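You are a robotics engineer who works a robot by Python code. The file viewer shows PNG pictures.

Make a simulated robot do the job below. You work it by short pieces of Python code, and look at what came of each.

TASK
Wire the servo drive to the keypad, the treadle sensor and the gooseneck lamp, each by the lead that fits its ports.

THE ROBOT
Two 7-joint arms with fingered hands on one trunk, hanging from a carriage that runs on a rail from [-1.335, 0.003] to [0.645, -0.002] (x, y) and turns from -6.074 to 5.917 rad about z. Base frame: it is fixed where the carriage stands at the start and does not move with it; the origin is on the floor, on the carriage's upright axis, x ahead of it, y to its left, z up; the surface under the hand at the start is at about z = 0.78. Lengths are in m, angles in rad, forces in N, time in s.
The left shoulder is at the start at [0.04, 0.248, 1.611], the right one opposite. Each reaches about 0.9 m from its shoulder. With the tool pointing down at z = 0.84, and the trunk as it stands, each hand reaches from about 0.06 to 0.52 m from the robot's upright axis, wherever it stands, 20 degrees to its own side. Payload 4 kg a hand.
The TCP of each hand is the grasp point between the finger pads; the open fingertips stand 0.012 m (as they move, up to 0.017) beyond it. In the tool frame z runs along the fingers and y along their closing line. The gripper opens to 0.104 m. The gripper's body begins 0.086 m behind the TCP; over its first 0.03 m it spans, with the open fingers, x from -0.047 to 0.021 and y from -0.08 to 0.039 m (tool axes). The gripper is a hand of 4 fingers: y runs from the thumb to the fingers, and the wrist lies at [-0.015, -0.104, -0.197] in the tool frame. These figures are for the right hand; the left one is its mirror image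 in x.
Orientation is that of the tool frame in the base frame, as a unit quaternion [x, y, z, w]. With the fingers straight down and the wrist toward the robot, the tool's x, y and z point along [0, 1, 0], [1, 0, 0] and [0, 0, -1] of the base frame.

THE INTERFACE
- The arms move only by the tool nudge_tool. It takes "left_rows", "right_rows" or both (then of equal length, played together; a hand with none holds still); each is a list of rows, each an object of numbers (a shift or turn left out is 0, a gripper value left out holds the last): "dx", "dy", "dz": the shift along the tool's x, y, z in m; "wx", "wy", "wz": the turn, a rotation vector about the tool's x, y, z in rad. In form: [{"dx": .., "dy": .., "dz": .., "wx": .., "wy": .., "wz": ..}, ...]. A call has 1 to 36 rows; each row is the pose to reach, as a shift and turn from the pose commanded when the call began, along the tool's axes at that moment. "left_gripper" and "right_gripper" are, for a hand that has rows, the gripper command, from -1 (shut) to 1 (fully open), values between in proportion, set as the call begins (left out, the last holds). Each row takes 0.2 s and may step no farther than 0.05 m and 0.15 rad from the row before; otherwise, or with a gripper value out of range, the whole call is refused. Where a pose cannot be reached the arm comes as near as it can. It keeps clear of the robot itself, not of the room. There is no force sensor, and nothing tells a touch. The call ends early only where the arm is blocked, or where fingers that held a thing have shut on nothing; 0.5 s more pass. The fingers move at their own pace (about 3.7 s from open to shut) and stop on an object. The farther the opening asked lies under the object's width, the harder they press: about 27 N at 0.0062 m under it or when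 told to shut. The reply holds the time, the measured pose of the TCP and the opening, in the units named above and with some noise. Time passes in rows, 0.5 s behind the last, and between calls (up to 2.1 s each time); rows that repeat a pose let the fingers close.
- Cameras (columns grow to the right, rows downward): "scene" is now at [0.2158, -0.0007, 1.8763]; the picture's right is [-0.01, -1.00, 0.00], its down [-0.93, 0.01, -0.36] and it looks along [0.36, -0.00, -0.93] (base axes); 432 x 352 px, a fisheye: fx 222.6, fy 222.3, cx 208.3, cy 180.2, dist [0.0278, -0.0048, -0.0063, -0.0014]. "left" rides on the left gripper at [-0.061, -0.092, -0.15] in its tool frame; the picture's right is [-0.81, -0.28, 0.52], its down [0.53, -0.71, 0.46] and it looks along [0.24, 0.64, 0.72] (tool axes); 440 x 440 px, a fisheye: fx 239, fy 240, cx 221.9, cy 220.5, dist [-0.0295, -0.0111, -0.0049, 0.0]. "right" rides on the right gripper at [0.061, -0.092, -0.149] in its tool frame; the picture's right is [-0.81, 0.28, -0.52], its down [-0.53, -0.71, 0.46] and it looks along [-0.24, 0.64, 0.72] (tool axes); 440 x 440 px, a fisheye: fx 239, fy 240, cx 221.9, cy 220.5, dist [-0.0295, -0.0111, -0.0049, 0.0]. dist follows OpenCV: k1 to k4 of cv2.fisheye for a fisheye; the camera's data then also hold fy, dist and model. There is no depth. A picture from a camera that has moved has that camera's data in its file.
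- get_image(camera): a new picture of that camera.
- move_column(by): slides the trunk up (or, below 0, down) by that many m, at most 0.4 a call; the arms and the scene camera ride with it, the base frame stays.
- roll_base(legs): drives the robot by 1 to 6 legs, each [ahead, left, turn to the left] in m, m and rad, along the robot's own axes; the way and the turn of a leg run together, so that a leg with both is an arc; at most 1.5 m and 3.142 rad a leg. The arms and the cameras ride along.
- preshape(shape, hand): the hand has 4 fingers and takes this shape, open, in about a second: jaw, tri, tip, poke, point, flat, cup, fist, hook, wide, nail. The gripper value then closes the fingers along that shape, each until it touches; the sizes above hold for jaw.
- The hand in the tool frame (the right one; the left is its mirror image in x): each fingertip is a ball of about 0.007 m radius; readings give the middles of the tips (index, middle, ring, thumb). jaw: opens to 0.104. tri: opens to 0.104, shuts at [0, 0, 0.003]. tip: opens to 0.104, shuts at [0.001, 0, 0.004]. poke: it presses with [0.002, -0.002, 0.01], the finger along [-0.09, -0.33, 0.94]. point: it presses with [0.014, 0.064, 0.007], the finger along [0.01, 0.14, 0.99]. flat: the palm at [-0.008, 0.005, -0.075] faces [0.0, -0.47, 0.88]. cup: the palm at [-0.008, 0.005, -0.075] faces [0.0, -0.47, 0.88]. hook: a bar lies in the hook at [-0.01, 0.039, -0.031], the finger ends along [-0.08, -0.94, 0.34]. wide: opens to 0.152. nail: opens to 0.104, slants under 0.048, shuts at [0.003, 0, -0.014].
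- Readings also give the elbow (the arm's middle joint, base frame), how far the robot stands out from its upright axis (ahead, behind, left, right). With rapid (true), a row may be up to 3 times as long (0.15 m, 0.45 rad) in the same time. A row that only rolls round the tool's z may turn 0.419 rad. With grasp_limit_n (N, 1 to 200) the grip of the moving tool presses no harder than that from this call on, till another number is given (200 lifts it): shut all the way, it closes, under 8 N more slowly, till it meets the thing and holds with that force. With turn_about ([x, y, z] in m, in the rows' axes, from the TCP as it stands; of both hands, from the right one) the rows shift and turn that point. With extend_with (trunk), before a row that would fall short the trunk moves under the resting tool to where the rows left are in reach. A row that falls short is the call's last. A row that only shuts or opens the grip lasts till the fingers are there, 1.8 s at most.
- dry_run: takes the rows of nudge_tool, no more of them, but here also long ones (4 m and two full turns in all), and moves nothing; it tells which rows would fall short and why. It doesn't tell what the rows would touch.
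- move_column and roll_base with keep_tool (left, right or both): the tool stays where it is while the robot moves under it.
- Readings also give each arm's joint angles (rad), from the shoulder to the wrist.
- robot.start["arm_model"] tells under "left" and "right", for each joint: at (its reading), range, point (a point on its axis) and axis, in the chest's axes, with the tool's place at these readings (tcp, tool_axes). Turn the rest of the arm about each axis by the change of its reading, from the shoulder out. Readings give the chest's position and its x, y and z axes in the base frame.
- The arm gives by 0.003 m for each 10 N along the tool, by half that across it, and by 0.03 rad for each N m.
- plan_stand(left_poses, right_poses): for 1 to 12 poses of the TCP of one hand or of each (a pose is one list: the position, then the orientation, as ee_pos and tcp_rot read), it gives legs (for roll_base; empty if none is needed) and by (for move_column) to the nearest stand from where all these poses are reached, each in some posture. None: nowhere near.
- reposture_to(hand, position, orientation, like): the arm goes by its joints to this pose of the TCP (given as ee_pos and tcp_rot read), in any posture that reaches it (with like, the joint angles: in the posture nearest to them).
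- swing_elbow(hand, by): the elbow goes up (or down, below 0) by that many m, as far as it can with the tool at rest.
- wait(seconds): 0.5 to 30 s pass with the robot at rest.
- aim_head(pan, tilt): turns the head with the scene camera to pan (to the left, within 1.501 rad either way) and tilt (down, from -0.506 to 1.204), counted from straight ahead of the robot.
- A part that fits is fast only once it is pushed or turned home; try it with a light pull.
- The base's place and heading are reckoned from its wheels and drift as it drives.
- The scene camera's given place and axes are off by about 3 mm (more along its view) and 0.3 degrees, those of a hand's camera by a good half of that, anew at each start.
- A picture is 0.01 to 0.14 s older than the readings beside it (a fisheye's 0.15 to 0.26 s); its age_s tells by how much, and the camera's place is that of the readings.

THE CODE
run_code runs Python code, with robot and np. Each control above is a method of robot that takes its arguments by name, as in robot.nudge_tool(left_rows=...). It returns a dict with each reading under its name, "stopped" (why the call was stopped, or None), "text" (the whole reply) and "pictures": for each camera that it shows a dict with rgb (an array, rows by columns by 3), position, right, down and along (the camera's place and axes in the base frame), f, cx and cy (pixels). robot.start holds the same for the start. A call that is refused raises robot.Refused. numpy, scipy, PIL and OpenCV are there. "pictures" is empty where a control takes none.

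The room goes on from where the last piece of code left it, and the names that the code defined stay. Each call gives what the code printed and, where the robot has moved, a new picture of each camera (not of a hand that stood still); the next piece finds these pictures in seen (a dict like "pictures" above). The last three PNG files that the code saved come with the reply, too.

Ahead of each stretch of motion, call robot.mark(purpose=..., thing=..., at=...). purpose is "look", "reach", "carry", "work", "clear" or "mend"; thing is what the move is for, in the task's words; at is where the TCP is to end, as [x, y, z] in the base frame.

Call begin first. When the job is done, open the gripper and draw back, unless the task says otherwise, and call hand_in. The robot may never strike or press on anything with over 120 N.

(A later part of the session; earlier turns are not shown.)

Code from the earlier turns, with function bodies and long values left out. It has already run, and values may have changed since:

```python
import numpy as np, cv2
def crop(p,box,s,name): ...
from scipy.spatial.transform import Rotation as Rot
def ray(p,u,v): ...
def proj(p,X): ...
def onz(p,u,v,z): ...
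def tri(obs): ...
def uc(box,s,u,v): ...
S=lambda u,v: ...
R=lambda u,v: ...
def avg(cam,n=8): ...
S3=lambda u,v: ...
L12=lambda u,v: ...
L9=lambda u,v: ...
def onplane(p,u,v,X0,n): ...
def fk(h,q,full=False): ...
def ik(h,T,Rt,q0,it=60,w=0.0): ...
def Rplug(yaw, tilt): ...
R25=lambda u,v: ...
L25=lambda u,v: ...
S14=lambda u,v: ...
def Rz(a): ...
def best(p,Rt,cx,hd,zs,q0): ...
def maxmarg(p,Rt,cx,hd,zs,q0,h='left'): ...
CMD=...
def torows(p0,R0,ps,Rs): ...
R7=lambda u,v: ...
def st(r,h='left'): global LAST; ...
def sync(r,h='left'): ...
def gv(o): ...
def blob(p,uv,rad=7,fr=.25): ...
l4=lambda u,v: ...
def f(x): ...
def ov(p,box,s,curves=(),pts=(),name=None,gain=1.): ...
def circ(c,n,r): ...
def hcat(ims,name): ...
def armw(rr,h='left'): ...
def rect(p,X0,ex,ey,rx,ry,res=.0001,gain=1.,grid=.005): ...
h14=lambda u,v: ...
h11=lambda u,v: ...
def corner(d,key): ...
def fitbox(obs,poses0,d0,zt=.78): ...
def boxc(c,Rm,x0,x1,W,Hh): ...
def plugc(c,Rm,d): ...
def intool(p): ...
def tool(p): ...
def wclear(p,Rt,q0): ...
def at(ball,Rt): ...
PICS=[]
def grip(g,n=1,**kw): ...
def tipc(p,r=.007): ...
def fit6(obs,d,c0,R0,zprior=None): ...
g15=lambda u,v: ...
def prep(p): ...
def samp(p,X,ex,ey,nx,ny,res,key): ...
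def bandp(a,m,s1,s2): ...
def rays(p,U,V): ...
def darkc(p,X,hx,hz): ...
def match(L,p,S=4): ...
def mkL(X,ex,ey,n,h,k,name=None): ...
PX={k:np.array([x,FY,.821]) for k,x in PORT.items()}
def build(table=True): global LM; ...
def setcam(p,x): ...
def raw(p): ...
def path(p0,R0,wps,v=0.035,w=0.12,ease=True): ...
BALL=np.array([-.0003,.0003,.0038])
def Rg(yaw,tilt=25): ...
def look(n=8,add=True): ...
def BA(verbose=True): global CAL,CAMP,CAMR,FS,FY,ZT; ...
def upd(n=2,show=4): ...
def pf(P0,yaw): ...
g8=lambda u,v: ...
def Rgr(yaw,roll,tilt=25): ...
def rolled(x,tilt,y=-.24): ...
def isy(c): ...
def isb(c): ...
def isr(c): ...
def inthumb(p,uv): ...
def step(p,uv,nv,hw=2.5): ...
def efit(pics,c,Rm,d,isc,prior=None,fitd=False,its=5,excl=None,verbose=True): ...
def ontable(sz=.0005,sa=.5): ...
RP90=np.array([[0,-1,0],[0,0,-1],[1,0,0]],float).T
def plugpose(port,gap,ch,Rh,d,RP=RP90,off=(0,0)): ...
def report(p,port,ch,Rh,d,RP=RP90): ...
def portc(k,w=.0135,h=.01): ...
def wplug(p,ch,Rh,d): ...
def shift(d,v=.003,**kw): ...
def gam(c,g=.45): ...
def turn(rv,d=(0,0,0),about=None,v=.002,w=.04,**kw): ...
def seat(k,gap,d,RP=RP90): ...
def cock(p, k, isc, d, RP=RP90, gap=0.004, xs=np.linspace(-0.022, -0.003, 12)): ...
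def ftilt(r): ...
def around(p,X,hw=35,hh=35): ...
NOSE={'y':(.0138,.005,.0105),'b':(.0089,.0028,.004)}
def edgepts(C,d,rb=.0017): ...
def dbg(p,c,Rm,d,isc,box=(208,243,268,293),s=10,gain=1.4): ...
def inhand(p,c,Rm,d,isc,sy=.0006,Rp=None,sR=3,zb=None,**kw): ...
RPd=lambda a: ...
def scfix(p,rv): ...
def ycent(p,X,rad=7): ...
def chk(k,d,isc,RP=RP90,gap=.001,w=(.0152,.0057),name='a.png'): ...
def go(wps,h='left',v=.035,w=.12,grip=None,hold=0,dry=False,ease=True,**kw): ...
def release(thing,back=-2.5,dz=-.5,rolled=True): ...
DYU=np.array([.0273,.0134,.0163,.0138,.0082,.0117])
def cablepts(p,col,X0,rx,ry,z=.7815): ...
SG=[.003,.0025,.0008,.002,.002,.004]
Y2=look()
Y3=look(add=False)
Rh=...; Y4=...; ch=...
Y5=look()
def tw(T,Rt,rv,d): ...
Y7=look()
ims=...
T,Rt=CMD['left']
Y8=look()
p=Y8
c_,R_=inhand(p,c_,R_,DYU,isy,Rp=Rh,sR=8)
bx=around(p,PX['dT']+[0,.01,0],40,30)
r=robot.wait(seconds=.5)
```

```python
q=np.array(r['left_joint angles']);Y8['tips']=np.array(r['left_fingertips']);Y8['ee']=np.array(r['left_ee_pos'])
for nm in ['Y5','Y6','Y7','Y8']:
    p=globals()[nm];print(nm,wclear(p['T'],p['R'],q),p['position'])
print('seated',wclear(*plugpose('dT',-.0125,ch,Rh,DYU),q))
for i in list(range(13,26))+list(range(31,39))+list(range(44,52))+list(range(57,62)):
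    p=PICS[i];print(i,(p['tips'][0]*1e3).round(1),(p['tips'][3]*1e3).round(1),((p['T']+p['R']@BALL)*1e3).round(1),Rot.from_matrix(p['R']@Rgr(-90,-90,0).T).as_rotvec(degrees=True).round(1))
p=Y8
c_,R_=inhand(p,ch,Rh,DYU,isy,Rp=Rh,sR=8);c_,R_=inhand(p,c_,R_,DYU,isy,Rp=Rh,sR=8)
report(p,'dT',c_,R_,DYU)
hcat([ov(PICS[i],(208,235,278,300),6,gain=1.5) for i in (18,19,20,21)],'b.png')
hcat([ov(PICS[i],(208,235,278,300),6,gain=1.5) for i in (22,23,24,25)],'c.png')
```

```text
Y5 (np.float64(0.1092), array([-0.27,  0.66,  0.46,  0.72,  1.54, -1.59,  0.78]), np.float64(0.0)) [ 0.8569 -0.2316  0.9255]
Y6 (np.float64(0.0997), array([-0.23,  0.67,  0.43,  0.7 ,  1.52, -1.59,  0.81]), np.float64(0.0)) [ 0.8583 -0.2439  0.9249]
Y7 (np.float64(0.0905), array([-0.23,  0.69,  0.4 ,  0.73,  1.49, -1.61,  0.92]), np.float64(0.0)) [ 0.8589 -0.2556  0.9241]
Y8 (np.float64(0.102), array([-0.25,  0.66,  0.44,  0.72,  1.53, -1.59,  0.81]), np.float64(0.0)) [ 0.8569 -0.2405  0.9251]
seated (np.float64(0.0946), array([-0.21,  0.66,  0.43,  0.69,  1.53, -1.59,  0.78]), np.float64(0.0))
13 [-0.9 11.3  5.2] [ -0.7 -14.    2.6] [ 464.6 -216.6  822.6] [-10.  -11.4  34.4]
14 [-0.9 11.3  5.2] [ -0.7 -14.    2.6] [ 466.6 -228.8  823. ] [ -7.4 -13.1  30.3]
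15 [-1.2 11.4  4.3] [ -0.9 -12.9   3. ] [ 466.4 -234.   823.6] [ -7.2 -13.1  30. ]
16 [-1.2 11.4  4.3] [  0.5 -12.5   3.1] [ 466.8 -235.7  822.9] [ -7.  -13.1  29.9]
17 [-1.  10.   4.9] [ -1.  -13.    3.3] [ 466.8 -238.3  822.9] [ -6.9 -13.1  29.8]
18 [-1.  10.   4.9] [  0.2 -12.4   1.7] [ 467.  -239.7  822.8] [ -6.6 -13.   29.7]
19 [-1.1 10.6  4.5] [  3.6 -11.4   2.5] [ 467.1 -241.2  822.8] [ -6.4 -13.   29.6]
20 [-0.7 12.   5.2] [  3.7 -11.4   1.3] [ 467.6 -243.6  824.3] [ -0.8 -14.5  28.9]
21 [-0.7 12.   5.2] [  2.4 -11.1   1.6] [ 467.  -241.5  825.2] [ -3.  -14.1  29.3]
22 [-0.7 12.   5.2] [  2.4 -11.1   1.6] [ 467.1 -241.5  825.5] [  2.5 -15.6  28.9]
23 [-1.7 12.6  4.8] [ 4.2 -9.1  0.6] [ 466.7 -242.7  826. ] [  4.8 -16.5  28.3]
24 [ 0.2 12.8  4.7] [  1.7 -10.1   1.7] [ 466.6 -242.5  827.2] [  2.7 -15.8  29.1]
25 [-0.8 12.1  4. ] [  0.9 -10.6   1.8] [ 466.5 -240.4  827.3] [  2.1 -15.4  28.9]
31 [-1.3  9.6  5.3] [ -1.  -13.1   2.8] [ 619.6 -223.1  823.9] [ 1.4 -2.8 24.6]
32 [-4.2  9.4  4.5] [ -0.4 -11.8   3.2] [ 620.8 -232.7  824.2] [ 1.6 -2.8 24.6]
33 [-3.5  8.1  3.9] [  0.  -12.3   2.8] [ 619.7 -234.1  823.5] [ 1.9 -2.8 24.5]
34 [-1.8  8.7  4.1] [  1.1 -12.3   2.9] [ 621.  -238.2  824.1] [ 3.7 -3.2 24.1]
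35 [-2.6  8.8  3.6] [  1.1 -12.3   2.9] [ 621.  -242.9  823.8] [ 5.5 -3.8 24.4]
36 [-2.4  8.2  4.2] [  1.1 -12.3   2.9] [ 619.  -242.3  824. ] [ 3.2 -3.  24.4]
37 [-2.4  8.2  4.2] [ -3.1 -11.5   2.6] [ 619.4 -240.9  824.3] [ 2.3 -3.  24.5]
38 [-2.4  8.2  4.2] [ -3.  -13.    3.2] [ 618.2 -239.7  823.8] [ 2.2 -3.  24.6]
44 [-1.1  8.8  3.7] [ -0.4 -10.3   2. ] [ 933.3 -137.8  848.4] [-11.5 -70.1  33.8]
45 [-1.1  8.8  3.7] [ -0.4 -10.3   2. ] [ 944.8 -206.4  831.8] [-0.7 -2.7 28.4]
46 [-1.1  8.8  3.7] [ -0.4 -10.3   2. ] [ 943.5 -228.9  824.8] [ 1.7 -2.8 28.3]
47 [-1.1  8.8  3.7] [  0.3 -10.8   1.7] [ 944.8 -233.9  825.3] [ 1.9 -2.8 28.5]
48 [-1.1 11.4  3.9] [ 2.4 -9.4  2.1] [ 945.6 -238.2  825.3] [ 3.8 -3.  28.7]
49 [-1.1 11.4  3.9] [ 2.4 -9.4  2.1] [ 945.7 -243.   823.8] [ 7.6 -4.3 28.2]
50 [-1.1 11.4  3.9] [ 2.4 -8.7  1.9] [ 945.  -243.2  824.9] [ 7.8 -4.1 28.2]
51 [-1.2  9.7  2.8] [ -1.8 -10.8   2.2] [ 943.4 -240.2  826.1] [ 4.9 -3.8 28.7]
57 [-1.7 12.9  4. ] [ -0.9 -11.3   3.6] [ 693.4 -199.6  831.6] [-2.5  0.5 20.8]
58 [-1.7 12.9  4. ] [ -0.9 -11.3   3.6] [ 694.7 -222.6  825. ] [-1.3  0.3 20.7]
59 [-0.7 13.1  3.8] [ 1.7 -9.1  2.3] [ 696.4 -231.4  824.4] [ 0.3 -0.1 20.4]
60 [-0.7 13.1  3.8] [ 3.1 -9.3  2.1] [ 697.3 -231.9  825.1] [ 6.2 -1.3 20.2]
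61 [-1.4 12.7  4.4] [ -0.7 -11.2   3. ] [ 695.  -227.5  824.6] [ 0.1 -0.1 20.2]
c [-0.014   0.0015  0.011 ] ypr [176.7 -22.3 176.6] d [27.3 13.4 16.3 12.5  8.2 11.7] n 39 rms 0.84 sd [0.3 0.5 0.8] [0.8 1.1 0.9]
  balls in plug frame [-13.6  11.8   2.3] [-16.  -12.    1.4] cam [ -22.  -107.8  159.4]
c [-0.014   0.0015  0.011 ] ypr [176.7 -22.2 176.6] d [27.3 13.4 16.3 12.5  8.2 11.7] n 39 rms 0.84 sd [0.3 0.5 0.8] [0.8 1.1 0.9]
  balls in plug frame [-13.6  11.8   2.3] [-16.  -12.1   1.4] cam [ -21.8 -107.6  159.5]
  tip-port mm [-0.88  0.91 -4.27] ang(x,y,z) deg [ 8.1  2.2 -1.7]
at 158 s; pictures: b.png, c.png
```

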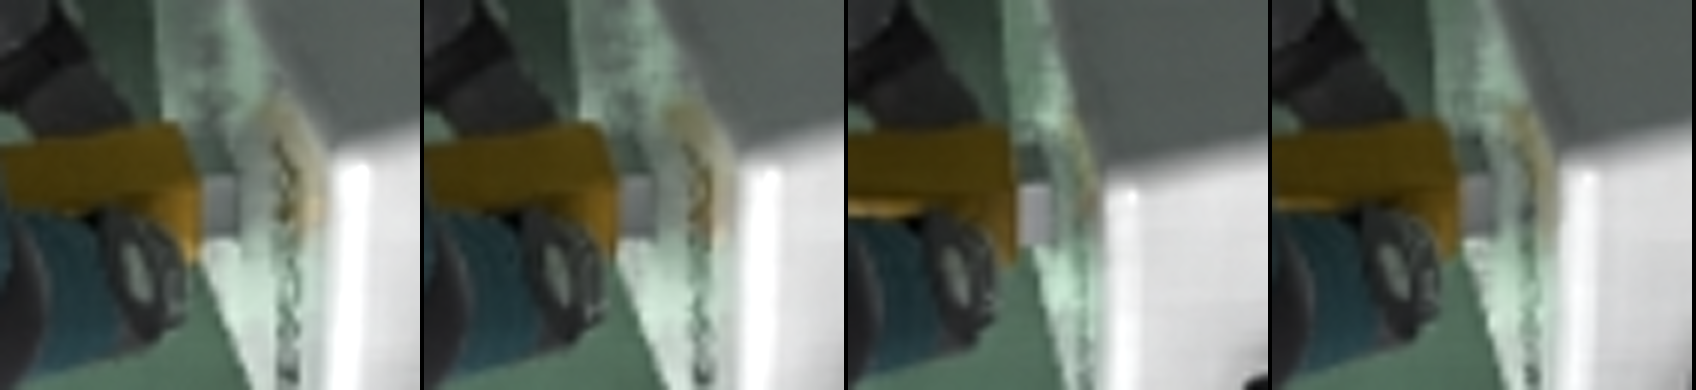

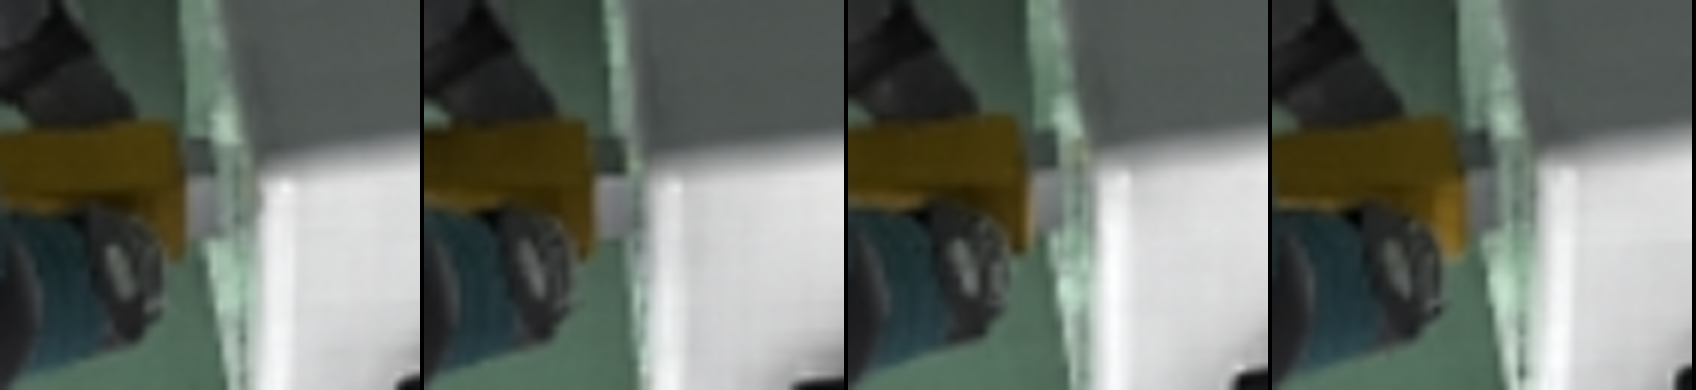

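```python
ch,Rh=c_,R_
RPa=Rot.from_rotvec(np.radians([2,0,1])).as_matrix()@RP90
tgt=plugpose('dT',.0025,ch,Rh,DYU,RP=RPa,off=(.0008,-.0002))
robot.mark(purpose='mend',thing='yellow lead plug, lined up anew with the TREADLE port',at=tgt[0].tolist())
r=go([tgt],v=.005,w=.09,grip=-1,grasp_limit_n=14)
Y9=look();Y9['sg']=SG;upd(2,1);CMD['left']=(Y9['T'],Y9['R'])
p=Y9
c_,R_=inhand(p,ch,Rh,DYU,isy,Rp=Rh,sR=8)
report(p,'dT',c_,R_,DYU)
bx=around(p,PX['dT']+[0,.01,0],40,30)
hcat([ov(p,bx,9,gain=1.3),ov(p,bx,9,portc('dT',.0135,.01)+[[PX['dT'],PX['dT']+[0,.04,0]]]+boxc(PX['dT'],RP90,-.015,0,.0082,.0117),gain=1.3)],'b.png')
```

```text
t 159.4 stopped None pos [0.6995, -0.2231, 0.8264] rot [0.414, 0.602, -0.581, -0.36] open 0.0073
 q [-0.34, 0.607, 0.532, 0.82, 1.576, -1.527, 0.768] elbow [0.6174, 0.0182, 1.1498] chest [0.171, 0.0004, 1.4015] [0.1725, -0.0003, -1.574]
 tips [[0.0003, 0.0132, 0.0043], [0.0079, -0.0019, -0.0593], [0.0261, -0.0032, -0.0658], [-0.0007, -0.0112, 0.003]]
 err mm [0.8 0.6 0.1] gauge 0.1
 pic 62 settle 1 tcp [ 0.6998 -0.224   0.8271] ball [ 0.6965 -0.2258  0.8265]
med err face 0.137 table 0.107 CAL [-0.9 -2.6 -0.9  0.5  1.6  3.5] sd [0.4 0.3 0.3 0.7 0.6 0.8 0.3 0.8 0.3] FY,FS,ZT [-0.2558 -0.0045  0.7792]
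55 [-0.9  0.8  0.3 -0.1 -2.2 -4.4] ee [-0.3  0.9 -0.7] n 7 1
{'key': [0.9433, -0.2571, 0.8239], 'dL': [0.7687, -0.2563, 0.8245], 'dT': [0.6936, -0.256, 0.8244], 'dK': [0.6187, -0.2556, 0.8241], 'tre': [0.4643, -0.2549, 0.8242], 'lamp': [0.3039, -0.2542, 0.8244]}
c [-0.0124  0.0007  0.0125] ypr [-178.5  -26.   175. ] d [27.3 13.4 16.3 12.5  8.2 11.7] n 41 rms 0.57 sd [0.2 0.4 0.7] [0.9 0.7 0.6]
  balls in plug frame [-15.3  12.    2.8] [-14.4 -12.5   2.5] cam [ -24.6 -107.9  160.5]
  tip-port mm [-1.75  3.89  2.42] ang(x,y,z) deg [-2.2 -0.2 -2.6]
at 159 s; pictures: scene, left, b.png
```

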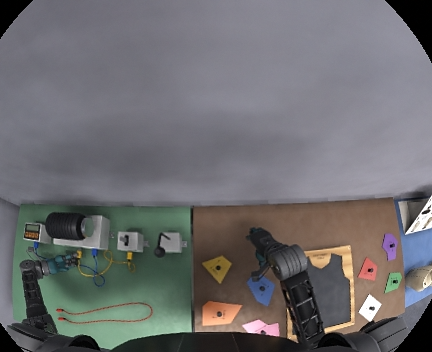

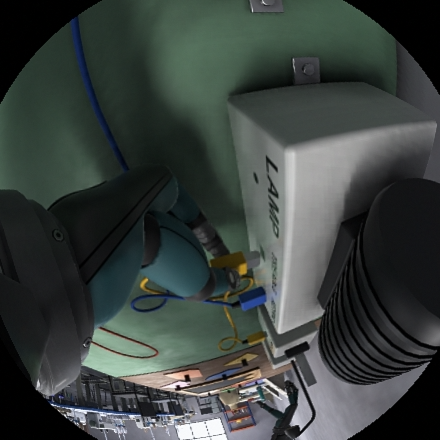

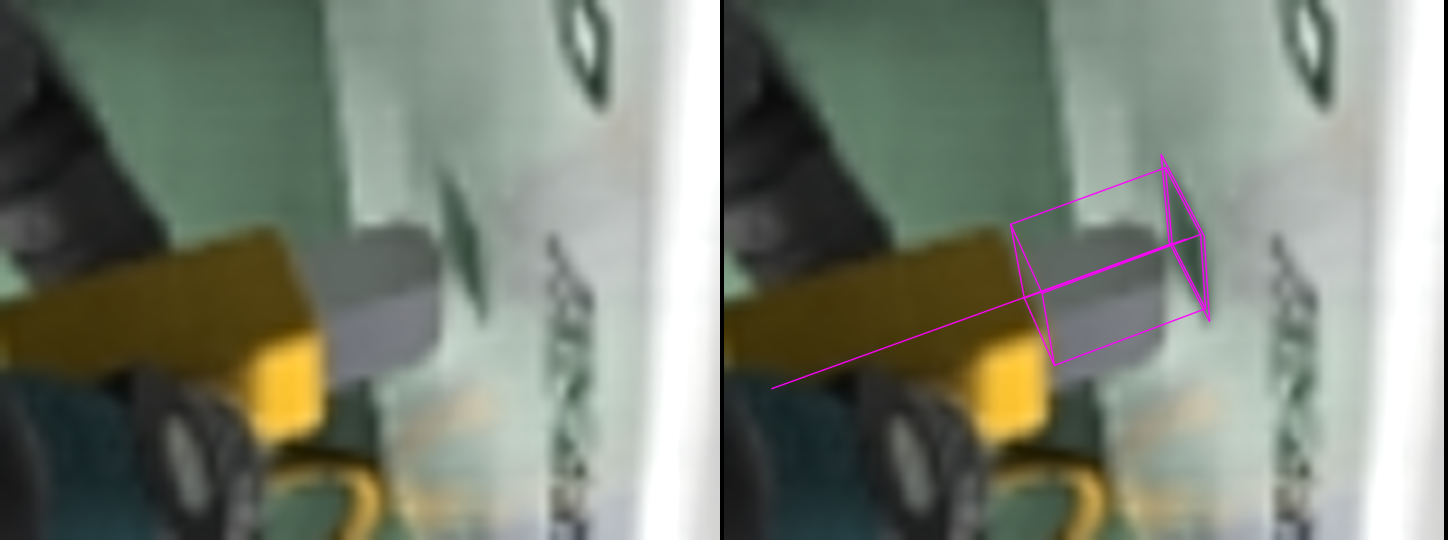

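```python
Y9b=avg('left',24);prep(Y9b)
def lum(p,box,s,g=.6):
    x0,y0,x1,y1=box;im=p['f32'][y0:y1,x0:x1]
    c=cv2.resize(im,None,fx=s,fy=s,interpolation=cv2.INTER_LANCZOS4);return np.clip(255*(np.clip(c,0,255)/200)**g,0,255).astype(np.uint8)
hcat([lum(q,(228,244,268,280),14) for q in (Y9b,Y5,Y7)],'a.png')
hcat([lum(q,(228,244,268,280),14) for q in (Y2,Y3,Y4)],'b.png')
print(NOSE)
print(np.round(Y9b['f32'][250:275,238:262]@[.299,.587,.114]).astype(int))
```

```text
{'y': (0.0125, 0.0045, 0.0095), 'b': (0.0089, 0.0028, 0.004)}
[[ 85  83  82  80  78  76  75  76  77  75  72  86 121 138 141 131 113 104 111 118 120 123  88  67]
 [ 73  65  62  67  77  76  76  76  78  76  74  82  99  94  91  86  79  75  77  82  95 120  89  66]
 [ 61  53  52  58  71  75  76  75  77  77  76  79  85  77  75  74  72  70  69  71  79 101  84  68]
 [ 52  51  51  54  62  74  75  75  77  77  78  78  78  78  77  76  75  72  71  70  71  81  82  72]
 [ 53  53  52  52  56  74  78  77  78  77  78  79  79  79  78  77  76  74  74  72  69  69  87  78]
 [ 52  52  51  51  54  69  76  78  77  78  79  79  79  79  78  77  76  74  74  72  69  69  93  85]
 [ 51  51  51  51  52  63  73  78  77  78  79  79  79  79  78  77  76  74  74  71  70  72 105 102]
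 [ 51  51  51  51  51  57  69  77  78  78  79  79  78  78  78  77  76  74  77  78  79  84 115 119]
 [ 50  52  51  51  51  53  64  73  79  78  78  79  78  79  79  78  78  78  85  89  92  97 123 134]
 [ 50  50  51  51  51  51  57  68  79  77  77  77  79  81  85  89  92  95  97  97  96  98 128 144]
 [ 49  50  50  50  50  50  53  64  79  81  82  83  87  89  91  94  95  96  97  97  96  96 133 148]
 [ 49  49  49  50  49  49  52  64  81  85  87  89  92  93  94  95  96  96  97  96  95  97 136 150]
 [ 48  48  48  48  49  51  59  72  87  90  91  92  92  93  94  95  95  96  96  96  94  97 142 153]
 [ 47  50  54  61  72  85  98 107 107  92  90  91  92  92  93  94  95  96  97  95  93 100 148 158]
 [ 50  63  81  97 109 123 134 134 119  92  89  91  92  92  93  94  95  96  95  94 100 119 155 159]
 [ 59  84 112 131 140 148 155 147 125  92  89  91  92  93  93  94  94  95  94 100 115 138 159 158]
 [ 73 105 136 152 155 156 159 149 126  92  89  91  92  93  94  95  98 101 103 114 130 146 157 154]
 [ 86 113 139 152 153 154 157 148 127  96  91  92  94  92  96 102 109 118 123 132 139 142 149 148]
 [ 88 115 139 151 152 153 156 148 129 100  86  79  71  61  88 107 119 123 127 130 132 135 142 143]
 [ 89 115 139 150 152 153 156 148 126  81  67  62  58  53  88 116 129 122 122 122 123 126 133 136]
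 [ 90 116 138 150 152 152 155 148 121  60  50  50  51  52  80 113 127 118 117 117 119 122 128 135]
 [ 91 118 139 150 151 151 156 152 124  59  48  48  48  47  60  95 116 113 113 114 118 123 128 136]
 [ 84 131 146 152 154 155 159 149 117  52  46  49  49  44  48  89 115 113 112 115 119 122 127 137]
 [ 68 120 141 150 149 139 133 109  75  45  47  50  49  44  45  90 117 117 113 117 120 125 130 138]
 [ 52  94 123 127 114  93  85  63  43  42  48  51  49  45  45  86 111 111 110 115 119 123 128 133]]
at 159 s; pictures: a.png, b.png
```

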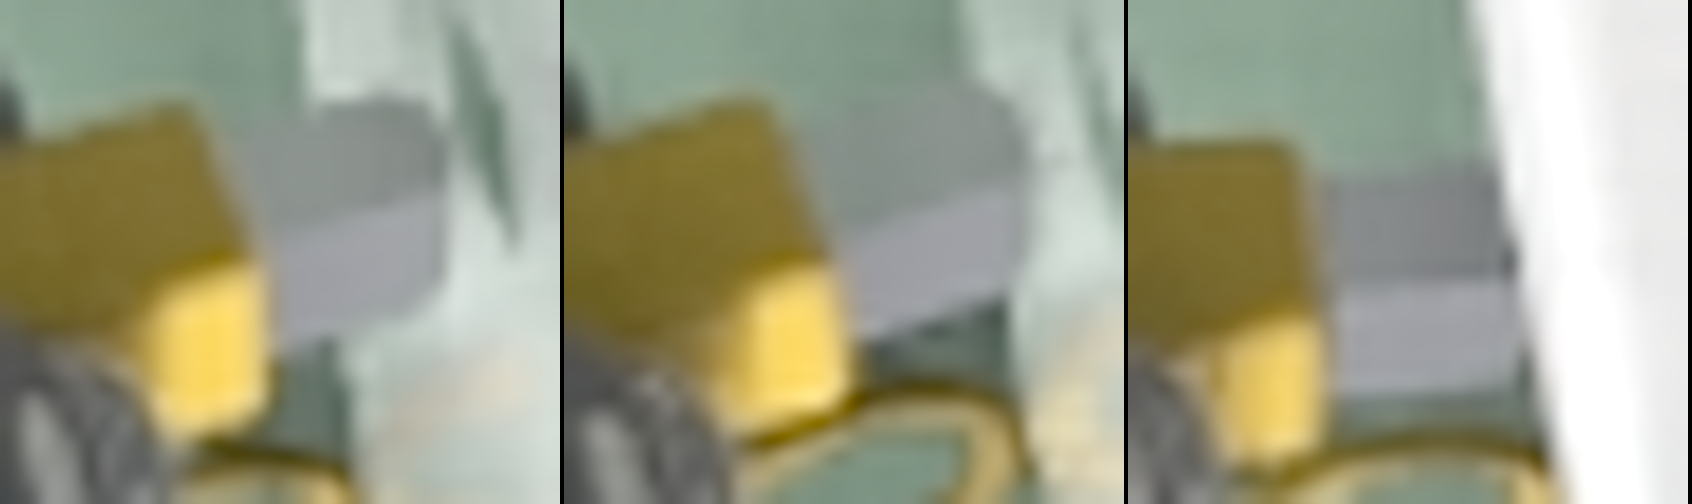

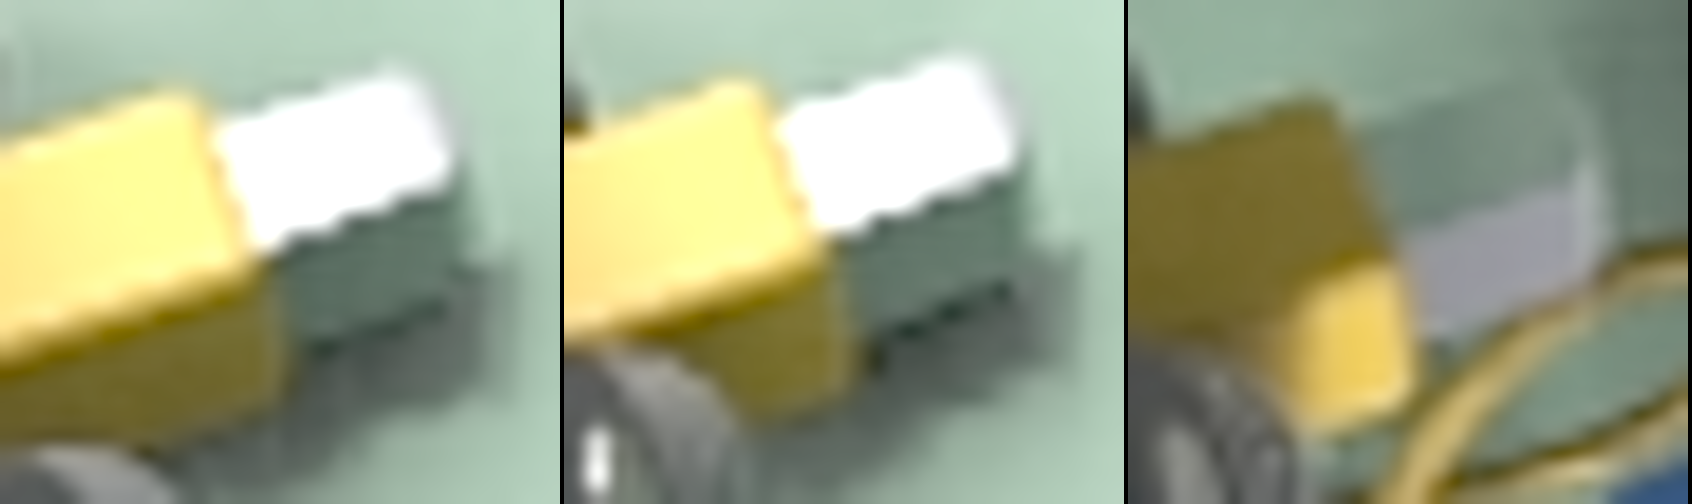

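```python
ch,Rh=c_,R_
RPa=Rot.from_rotvec(np.radians([1.5,0,1])).as_matrix()@RP90
tgt=plugpose('dT',.0012,ch,Rh,DYU,RP=RPa,off=(.0005,-.0003))
robot.mark(purpose='carry',thing='yellow lead plug to the servo drive TREADLE port',at=tgt[0].tolist())
r=go([tgt],v=.005,w=.08)
Y10=look();Y10['sg']=SG;upd(2,1);CMD['left']=(Y10['T'],Y10['R'])
p=Y10
c_,R_=inhand(p,ch,Rh,DYU,isy,Rp=Rh,sR=8)
report(p,'dT',c_,R_,DYU)
bx=around(p,PX['dT']+[0,.01,0],40,30)
hcat([ov(p,bx,9,gain=1.3),ov(p,bx,9,portc('dT',.0135,.01)+[[PX['dT'],PX['dT']+[0,.04,0]]]+boxc(PX['dT'],RP90,-.015,0,.0082,.0117),gain=1.3)],'b.png')
```

```text
t 160.5 stopped None pos [0.7, -0.2244, 0.826] rot [0.381, 0.632, -0.574, -0.354] open 0.0073
 q [-0.38, 0.592, 0.546, 0.89, 1.571, -1.501, 0.885] elbow [0.6128, 0.0279, 1.1487] chest [0.1711, 0.0004, 1.4015] [0.1725, -0.0003, -1.574]
 tips [[0.0003, 0.0132, 0.0043], [0.0079, -0.0019, -0.0593], [0.0261, -0.0032, -0.0658], [-0.0007, -0.0112, 0.003]]
 err mm [ 0.7  1.2 -0.4] gauge 0.1
 pic 63 settle 1 tcp [ 0.6988 -0.2252  0.8264] ball [ 0.6956 -0.2271  0.8257]
med err face 0.138 table 0.119 CAL [-0.9 -2.6 -0.9  0.7  1.7  3.7] sd [0.4 0.3 0.3 0.7 0.6 0.7 0.3 0.8 0.3] FY,FS,ZT [-0.2557 -0.0044  0.7791]
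56 [ 0.7  0.5  0.4 -1.4 -0.1 -4.2] ee [ 1.2  0.8 -0.4] n 6 1
{'key': [0.9432, -0.257, 0.8241], 'dL': [0.7686, -0.2562, 0.8245], 'dT': [0.6936, -0.2559, 0.8244], 'dK': [0.6187, -0.2556, 0.8242], 'tre': [0.4642, -0.2549, 0.8241], 'lamp': [0.3037, -0.2542, 0.8244]}
c [-0.0122  0.0009  0.0129] ypr [-179.3  -28.1  176.1] d [27.3 13.4 16.3 12.5  8.2 11.7] n 42 rms 0.6 sd [0.2 0.4 0.7] [0.8 0.7 0.6]
  balls in plug frame [-15.2  12.    2.5] [-14.7 -12.4   2.6] cam [ -32.  -105.7  161.1]
  tip-port mm [-0.14  2.04 -0.28] ang(x,y,z) deg [ 2.1 -0.7 -0.9]
at 161 s; pictures: scene, left, b.png
```

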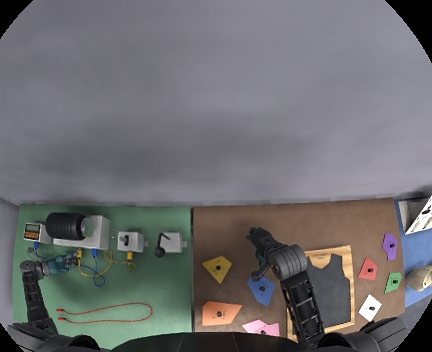

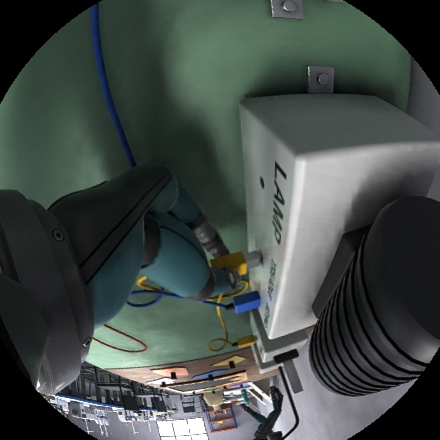

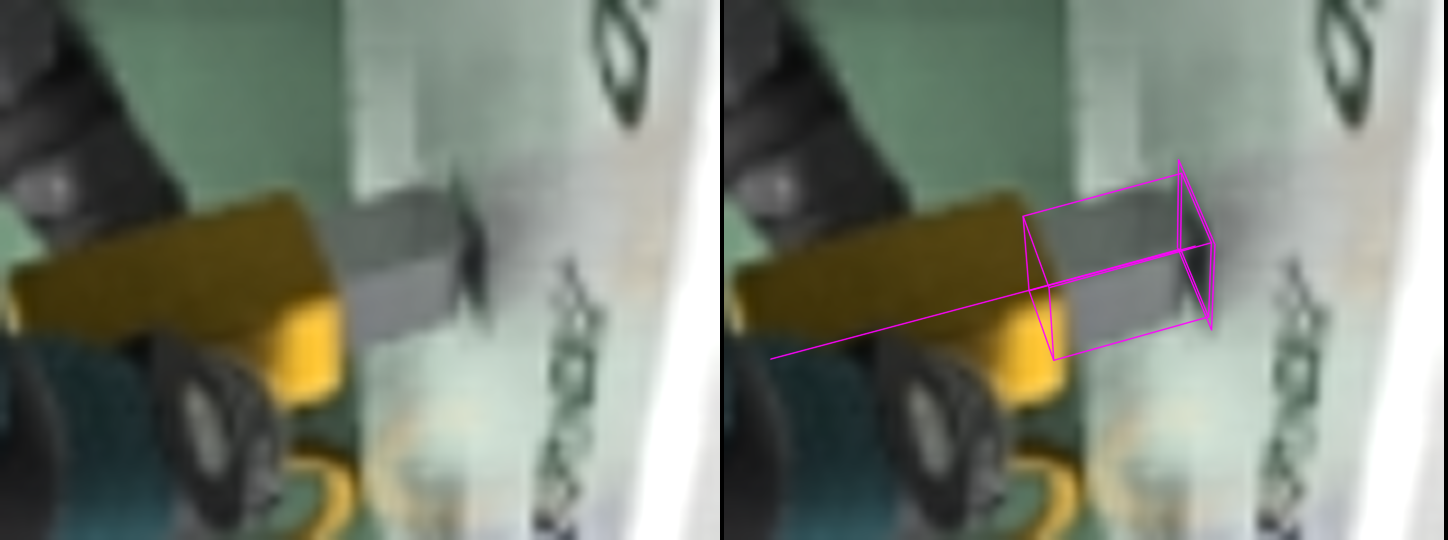

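```python
ch,Rh=c_,R_
T,Rt=CMD['left']
robot.mark(purpose='work',thing='yellow lead plug into the servo drive TREADLE port',at=(T+[0,-.015,0]).tolist())
r=shift([.4,-7,0],v=.005)
def see(port,gap=None,isc=isy,d=DYU):
    p=look();p['sg']=SG;upd(2,1);CMD['left']=(p['T'],p['R'])
    c_,R_=inhand(p,ch,Rh,d,isc,Rp=Rh,sR=8)
    e=report(p,port,c_,R_,d)
    bx=around(p,PX[port]+[0,.01,0],40,30)
    hcat([ov(p,bx,9,gain=1.3),ov(p,bx,9,portc(port,.0135,.01)+seat(port,d[3]+e[1] if gap is None else gap,d),gain=1.3)],'b.png')
    return p,c_,R_
Y11,c_,R_=see('dT')
```

```text
t 161.8 stopped None pos [0.7, -0.2298, 0.828] rot [0.381, 0.632, -0.575, -0.355] open 0.0094
 q [-0.36, 0.599, 0.538, 0.873, 1.566, -1.503, 0.887] elbow [0.6166, 0.0217, 1.1481] chest [0.1711, 0.0009, 1.4015] [0.1725, -0.0003, -1.574]
 tips [[-0.0007, 0.0116, 0.0045], [0.0079, -0.0019, -0.0593], [0.0261, -0.0032, -0.0658], [-0.0007, -0.0112, 0.003]]
 err mm [0.1 1.9 1.2] gauge -0.5
 pic 64 settle 4 tcp [ 0.6986 -0.2306  0.8259] ball [ 0.6954 -0.2325  0.8253]
med err face 0.145 table 0.107 CAL [-1.  -2.5 -0.9  0.8  1.8  3.7] sd [0.4 0.3 0.3 0.7 0.6 0.7 0.3 0.8 0.3] FY,FS,ZT [-0.2557 -0.0045  0.7792]
57 [ 2.1  0.3  0.7 -1.2 -0.3 -2.6] ee [1.4 0.8 2.1] n 5 1
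{'key': [0.9432, -0.257, 0.8239], 'dL': [0.7686, -0.2563, 0.8244], 'dT': [0.6936, -0.2559, 0.8244], 'dK': [0.6188, -0.2556, 0.824], 'tre': [0.4643, -0.2549, 0.8241], 'lamp': [0.3037, -0.2542, 0.8243]}
c [-0.0103  0.0007  0.0133] ypr [178.  -36.4 177.5] d [27.3 13.4 16.3 12.5  8.2 11.7] n 43 rms 0.81 sd [0.2 0.5 0.8] [0.9 0.8 0.6]
  balls in plug frame [-12.6  11.1   2.1] [-14.1 -11.7   1.9] cam [ -58.2 -103.2  156.2]
  tip-port mm [-1.94 -1.74 -0.88] ang(x,y,z) deg [ 5.  -0.5 -9.2]
at 162 s; pictures: scene, left, b.png
```

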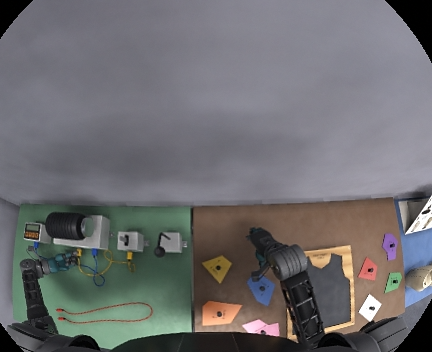

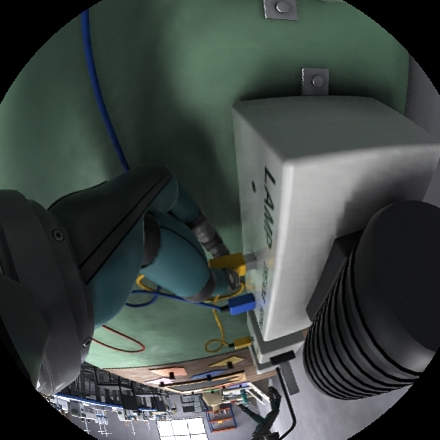

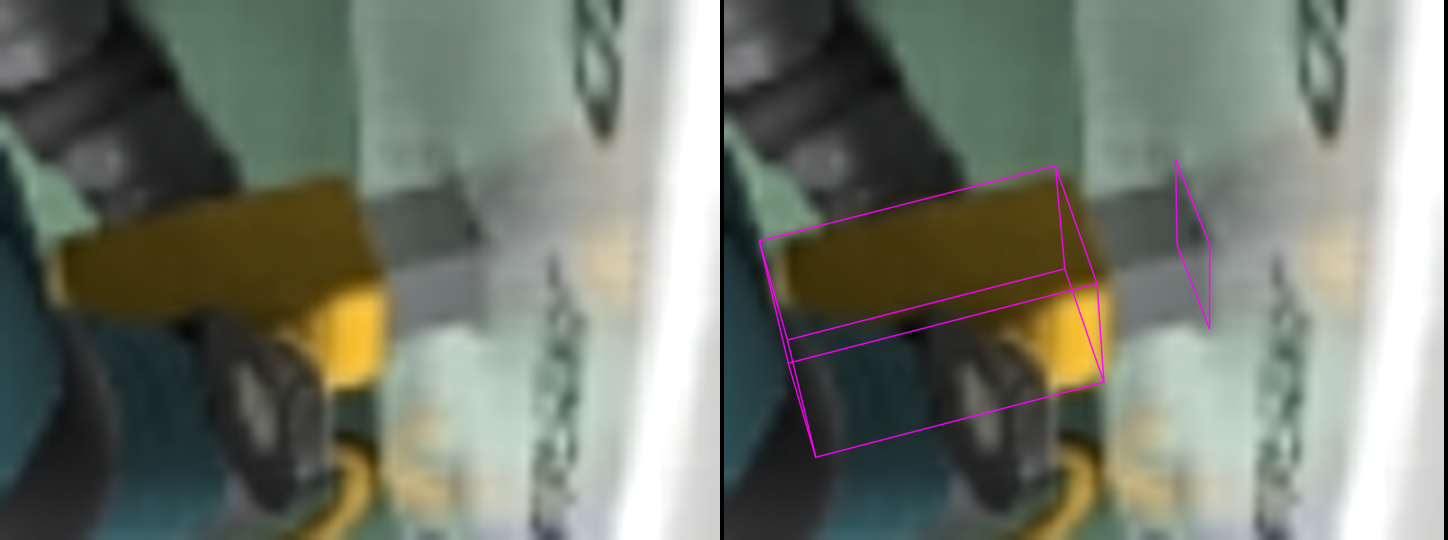

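```python
r=turn([2,0,0],[-1.2,-9,0.6],v=.005,w=.04,grip=-1,grasp_limit_n=17)
def see(port,gap=None,isc=isy,d=DYU):
    p=look();p['sg']=SG;upd(2,1);CMD['left']=(p['T'],p['R'])
    c_,R_=inhand(p,ch,Rh,d,isc,Rp=Rh,sR=5,excl=lambda p,X,uv,part,kind:part=='T')
    e=report(p,port,c_,R_,d)
    bx=around(p,PX[port]+[0,.01,0],40,30)
    hcat([ov(p,bx,9,gain=1.3),ov(p,bx,9,portc(port,.0135,.01)+seat(port,d[3]+e[1] if gap is None else gap,d),gain=1.3)],'b.png')
    return p,c_,R_
Y12,c_,R_=see('dT')
```

```text
t 162.8 stopped None pos [0.6995, -0.2336, 0.8256] rot [0.376, 0.642, -0.56, -0.364] open 0.0085
 q [-0.347, 0.607, 0.517, 0.88, 1.546, -1.506, 0.93] elbow [0.6184, 0.0184, 1.149] chest [0.1712, 0.0007, 1.4014] [0.1726, -0.0003, -1.574]
 tips [[-0.0005, 0.0133, 0.0031], [0.0079, -0.0019, -0.0593], [0.0261, -0.0032, -0.0658], [0.0003, -0.0099, 0.0021]]
 err mm [-0.   5.7 -1.7] gauge -1.5
 pic 65 settle 1 tcp [ 0.6997 -0.2332  0.8261] ball [ 0.6965 -0.2352  0.8254]
med err face 0.146 table 0.112 CAL [-0.8 -2.5 -0.8  0.8  1.9  4.1] sd [0.4 0.3 0.3 0.7 0.6 0.7 0.3 0.8 0.3] FY,FS,ZT [-0.2557 -0.0046  0.7791]
58 [ 0.9 -1.   0.2 -1.5 -0.5  0.2] ee [-0.2 -0.4 -0.5] n 3 1
{'key': [0.943, -0.257, 0.8239], 'dL': [0.7684, -0.2562, 0.8244], 'dT': [0.6934, -0.2559, 0.8243], 'dK': [0.6186, -0.2555, 0.8241], 'tre': [0.4642, -0.2548, 0.824], 'lamp': [0.3037, -0.2541, 0.8243]}
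c [-0.0104  0.0002  0.0122] ypr [-171.   -29.2  174.8] d [27.3 13.4 16.3 12.5  8.2 11.7] n 25 rms 0.46 sd [0.3 0.6 0.9] [2.2 1.1 1. ]
  balls in plug frame [-14.8  11.2   3.2] [-12.8 -12.    3.3] cam [ -22.1 -100.4  165.4]
  tip-port mm [ 0.36 -5.48  0.78] ang(x,y,z) deg [-2.9 -3.1 -3. ]
at 163 s; pictures: scene, left, b.png
```

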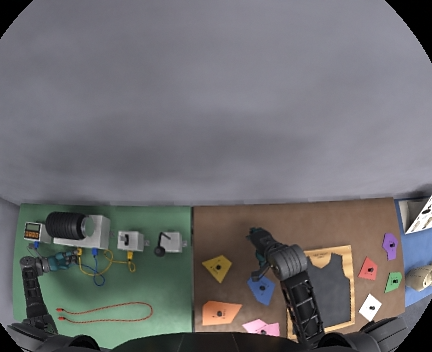

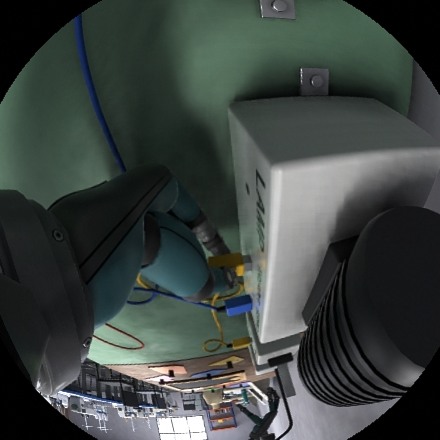

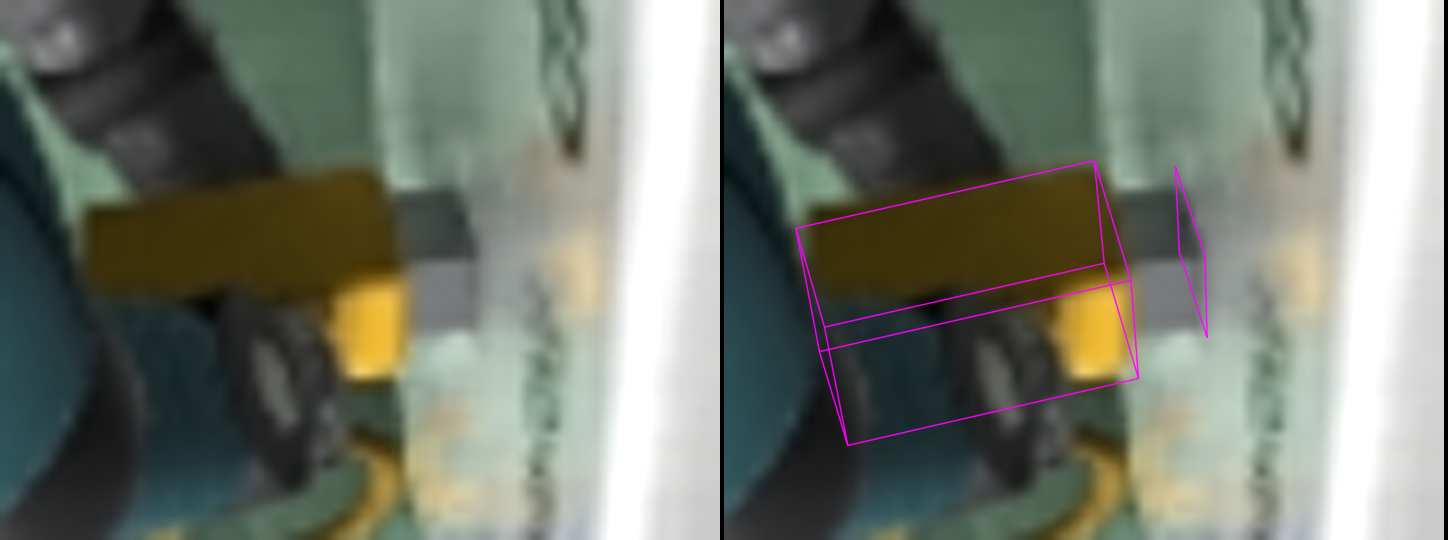

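```python
r=turn([3.5,0,2],[-1.2,-5,1.2],v=.003,w=.04)
Y13,c_,R_=see('dT')
```

```text
t 164.0 stopped None pos [0.6993, -0.2395, 0.8279] rot [0.353, 0.664, -0.548, -0.367] open 0.0085
 q [-0.361, 0.609, 0.511, 0.927, 1.531, -1.497, 1.035] elbow [0.6193, 0.0231, 1.1505] chest [0.1709, 0.0005, 1.4014] [0.1725, -0.0003, -1.574]
 tips [[-0.0005, 0.0133, 0.0031], [0.0079, -0.0019, -0.0593], [0.0261, -0.0032, -0.0658], [0.0003, -0.0099, 0.0021]]
 err mm [ 0.  -0.4  0.2] gauge -1.2
 pic 66 settle 3 tcp [ 0.6994 -0.2396  0.8265] ball [ 0.6962 -0.2416  0.8257]
med err face 0.145 table 0.11 CAL [-0.8 -2.4 -0.9  1.1  1.9  4.1] sd [0.4 0.3 0.3 0.7 0.6 0.7 0.3 0.8 0.3] FY,FS,ZT [-0.2557 -0.0046  0.7791]
59 [ 0.5  2.6  0.8  0.2  0.2 -1.4] ee [-0.1  0.1  1.4] n 0 1
{'key': [0.943, -0.257, 0.8239], 'dL': [0.7685, -0.2562, 0.8244], 'dT': [0.6935, -0.2559, 0.8244], 'dK': [0.6187, -0.2555, 0.8241], 'tre': [0.4642, -0.2548, 0.824], 'lamp': [0.3037, -0.2541, 0.8244]}
c [-0.0106 -0.0001  0.0117] ypr [-170.2  -28.6  174.1] d [27.3 13.4 16.3 12.5  8.2 11.7] n 25 rms 0.43 sd [0.3 0.6 0.9] [2.2 1.3 1. ]
  balls in plug frame [-14.9  11.3   2.9] [-12.6 -11.8   2.9] cam [ -19.4 -101.3  164.5]
  tip-port mm [ 1.04 -8.39  0.47] ang(x,y,z) deg [ 0.1 -2.6 -0.8]
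at 164 s; pictures: scene, left, b.png
```

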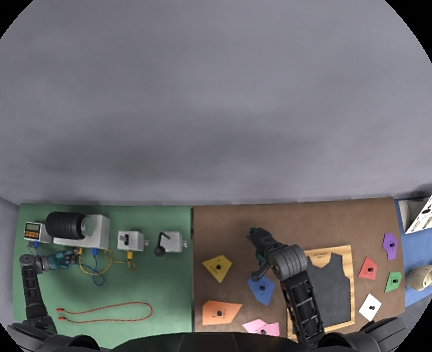

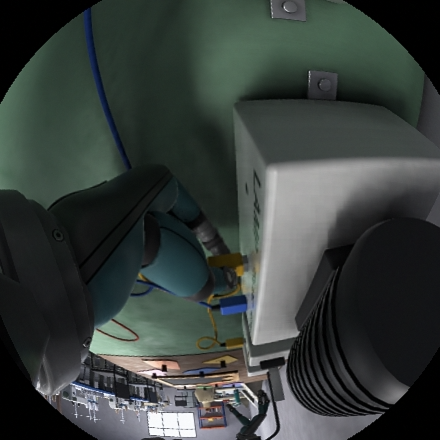

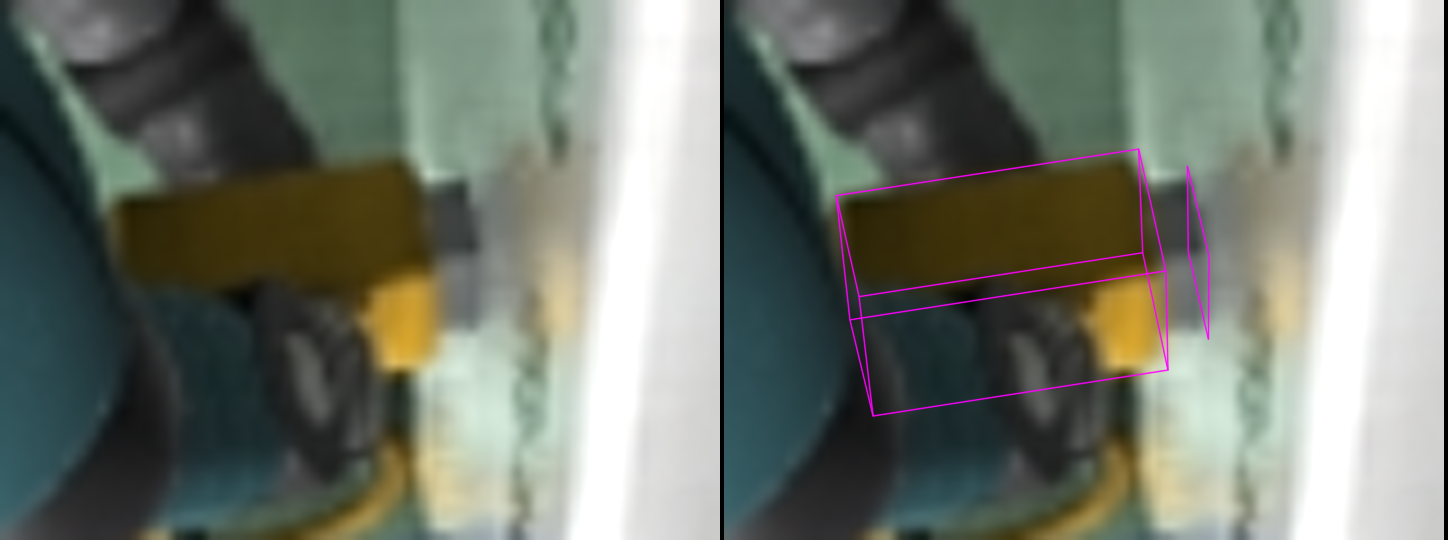

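```python
r=turn([1.5,0,0.5],[-.8,-5,0.5],v=.004,w=.04,hold=1)
Y14,c_,R_=see('dT')
```

```text
t 165.1 stopped None pos [0.6994, -0.2407, 0.8288] rot [0.343, 0.674, -0.541, -0.368] open 0.0085
 q [-0.365, 0.611, 0.506, 0.942, 1.52, -1.496, 1.079] elbow [0.6193, 0.0231, 1.1505] chest [0.1728, 0.0005, 1.4015] [0.1725, -0.0003, -1.574]
 tips [[-0.0005, 0.0133, 0.0031], [0.0079, -0.0019, -0.0593], [0.0261, -0.0032, -0.0658], [0.0003, -0.0099, 0.0021]]
 err mm [0.4 1.3 0.9] gauge -2.3
 pic 67 settle 5 tcp [ 0.7007 -0.2411  0.8269] ball [ 0.6976 -0.2432  0.826 ]
med err face 0.145 table 0.118 CAL [-0.9 -2.5 -0.9  1.   1.9  4.1] sd [0.4 0.3 0.3 0.7 0.6 0.7 0.3 0.8 0.3] FY,FS,ZT [-0.2557 -0.0046  0.7791]
60 [-1.3 -0.1  0.8 -0.7 -0.5 -0.9] ee [-1.3  0.4  1.9] n 2 1
{'key': [0.9431, -0.257, 0.8239], 'dL': [0.7685, -0.2562, 0.8244], 'dT': [0.6935, -0.2559, 0.8243], 'dK': [0.6187, -0.2555, 0.824], 'tre': [0.4643, -0.2548, 0.824], 'lamp': [0.3036, -0.2541, 0.8242]}
c [-0.0094  0.0003  0.0126] ypr [-171.2  -32.5  174.8] d [27.3 13.4 16.3 12.5  8.2 11.7] n 18 rms 0.45 sd [0.5 0.7 1. ] [2.4 2.6 1.7]
  balls in plug frame [-14.3  11.2   3.2] [-12.5 -11.9   3.5] cam [ -31.8 -100.4  164.7]
  tip-port mm [ -1.24 -11.9   -0.66] ang(x,y,z) deg [ 3.1 -2.7 -3.9]
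at 165 s; pictures: scene, left, b.png
```

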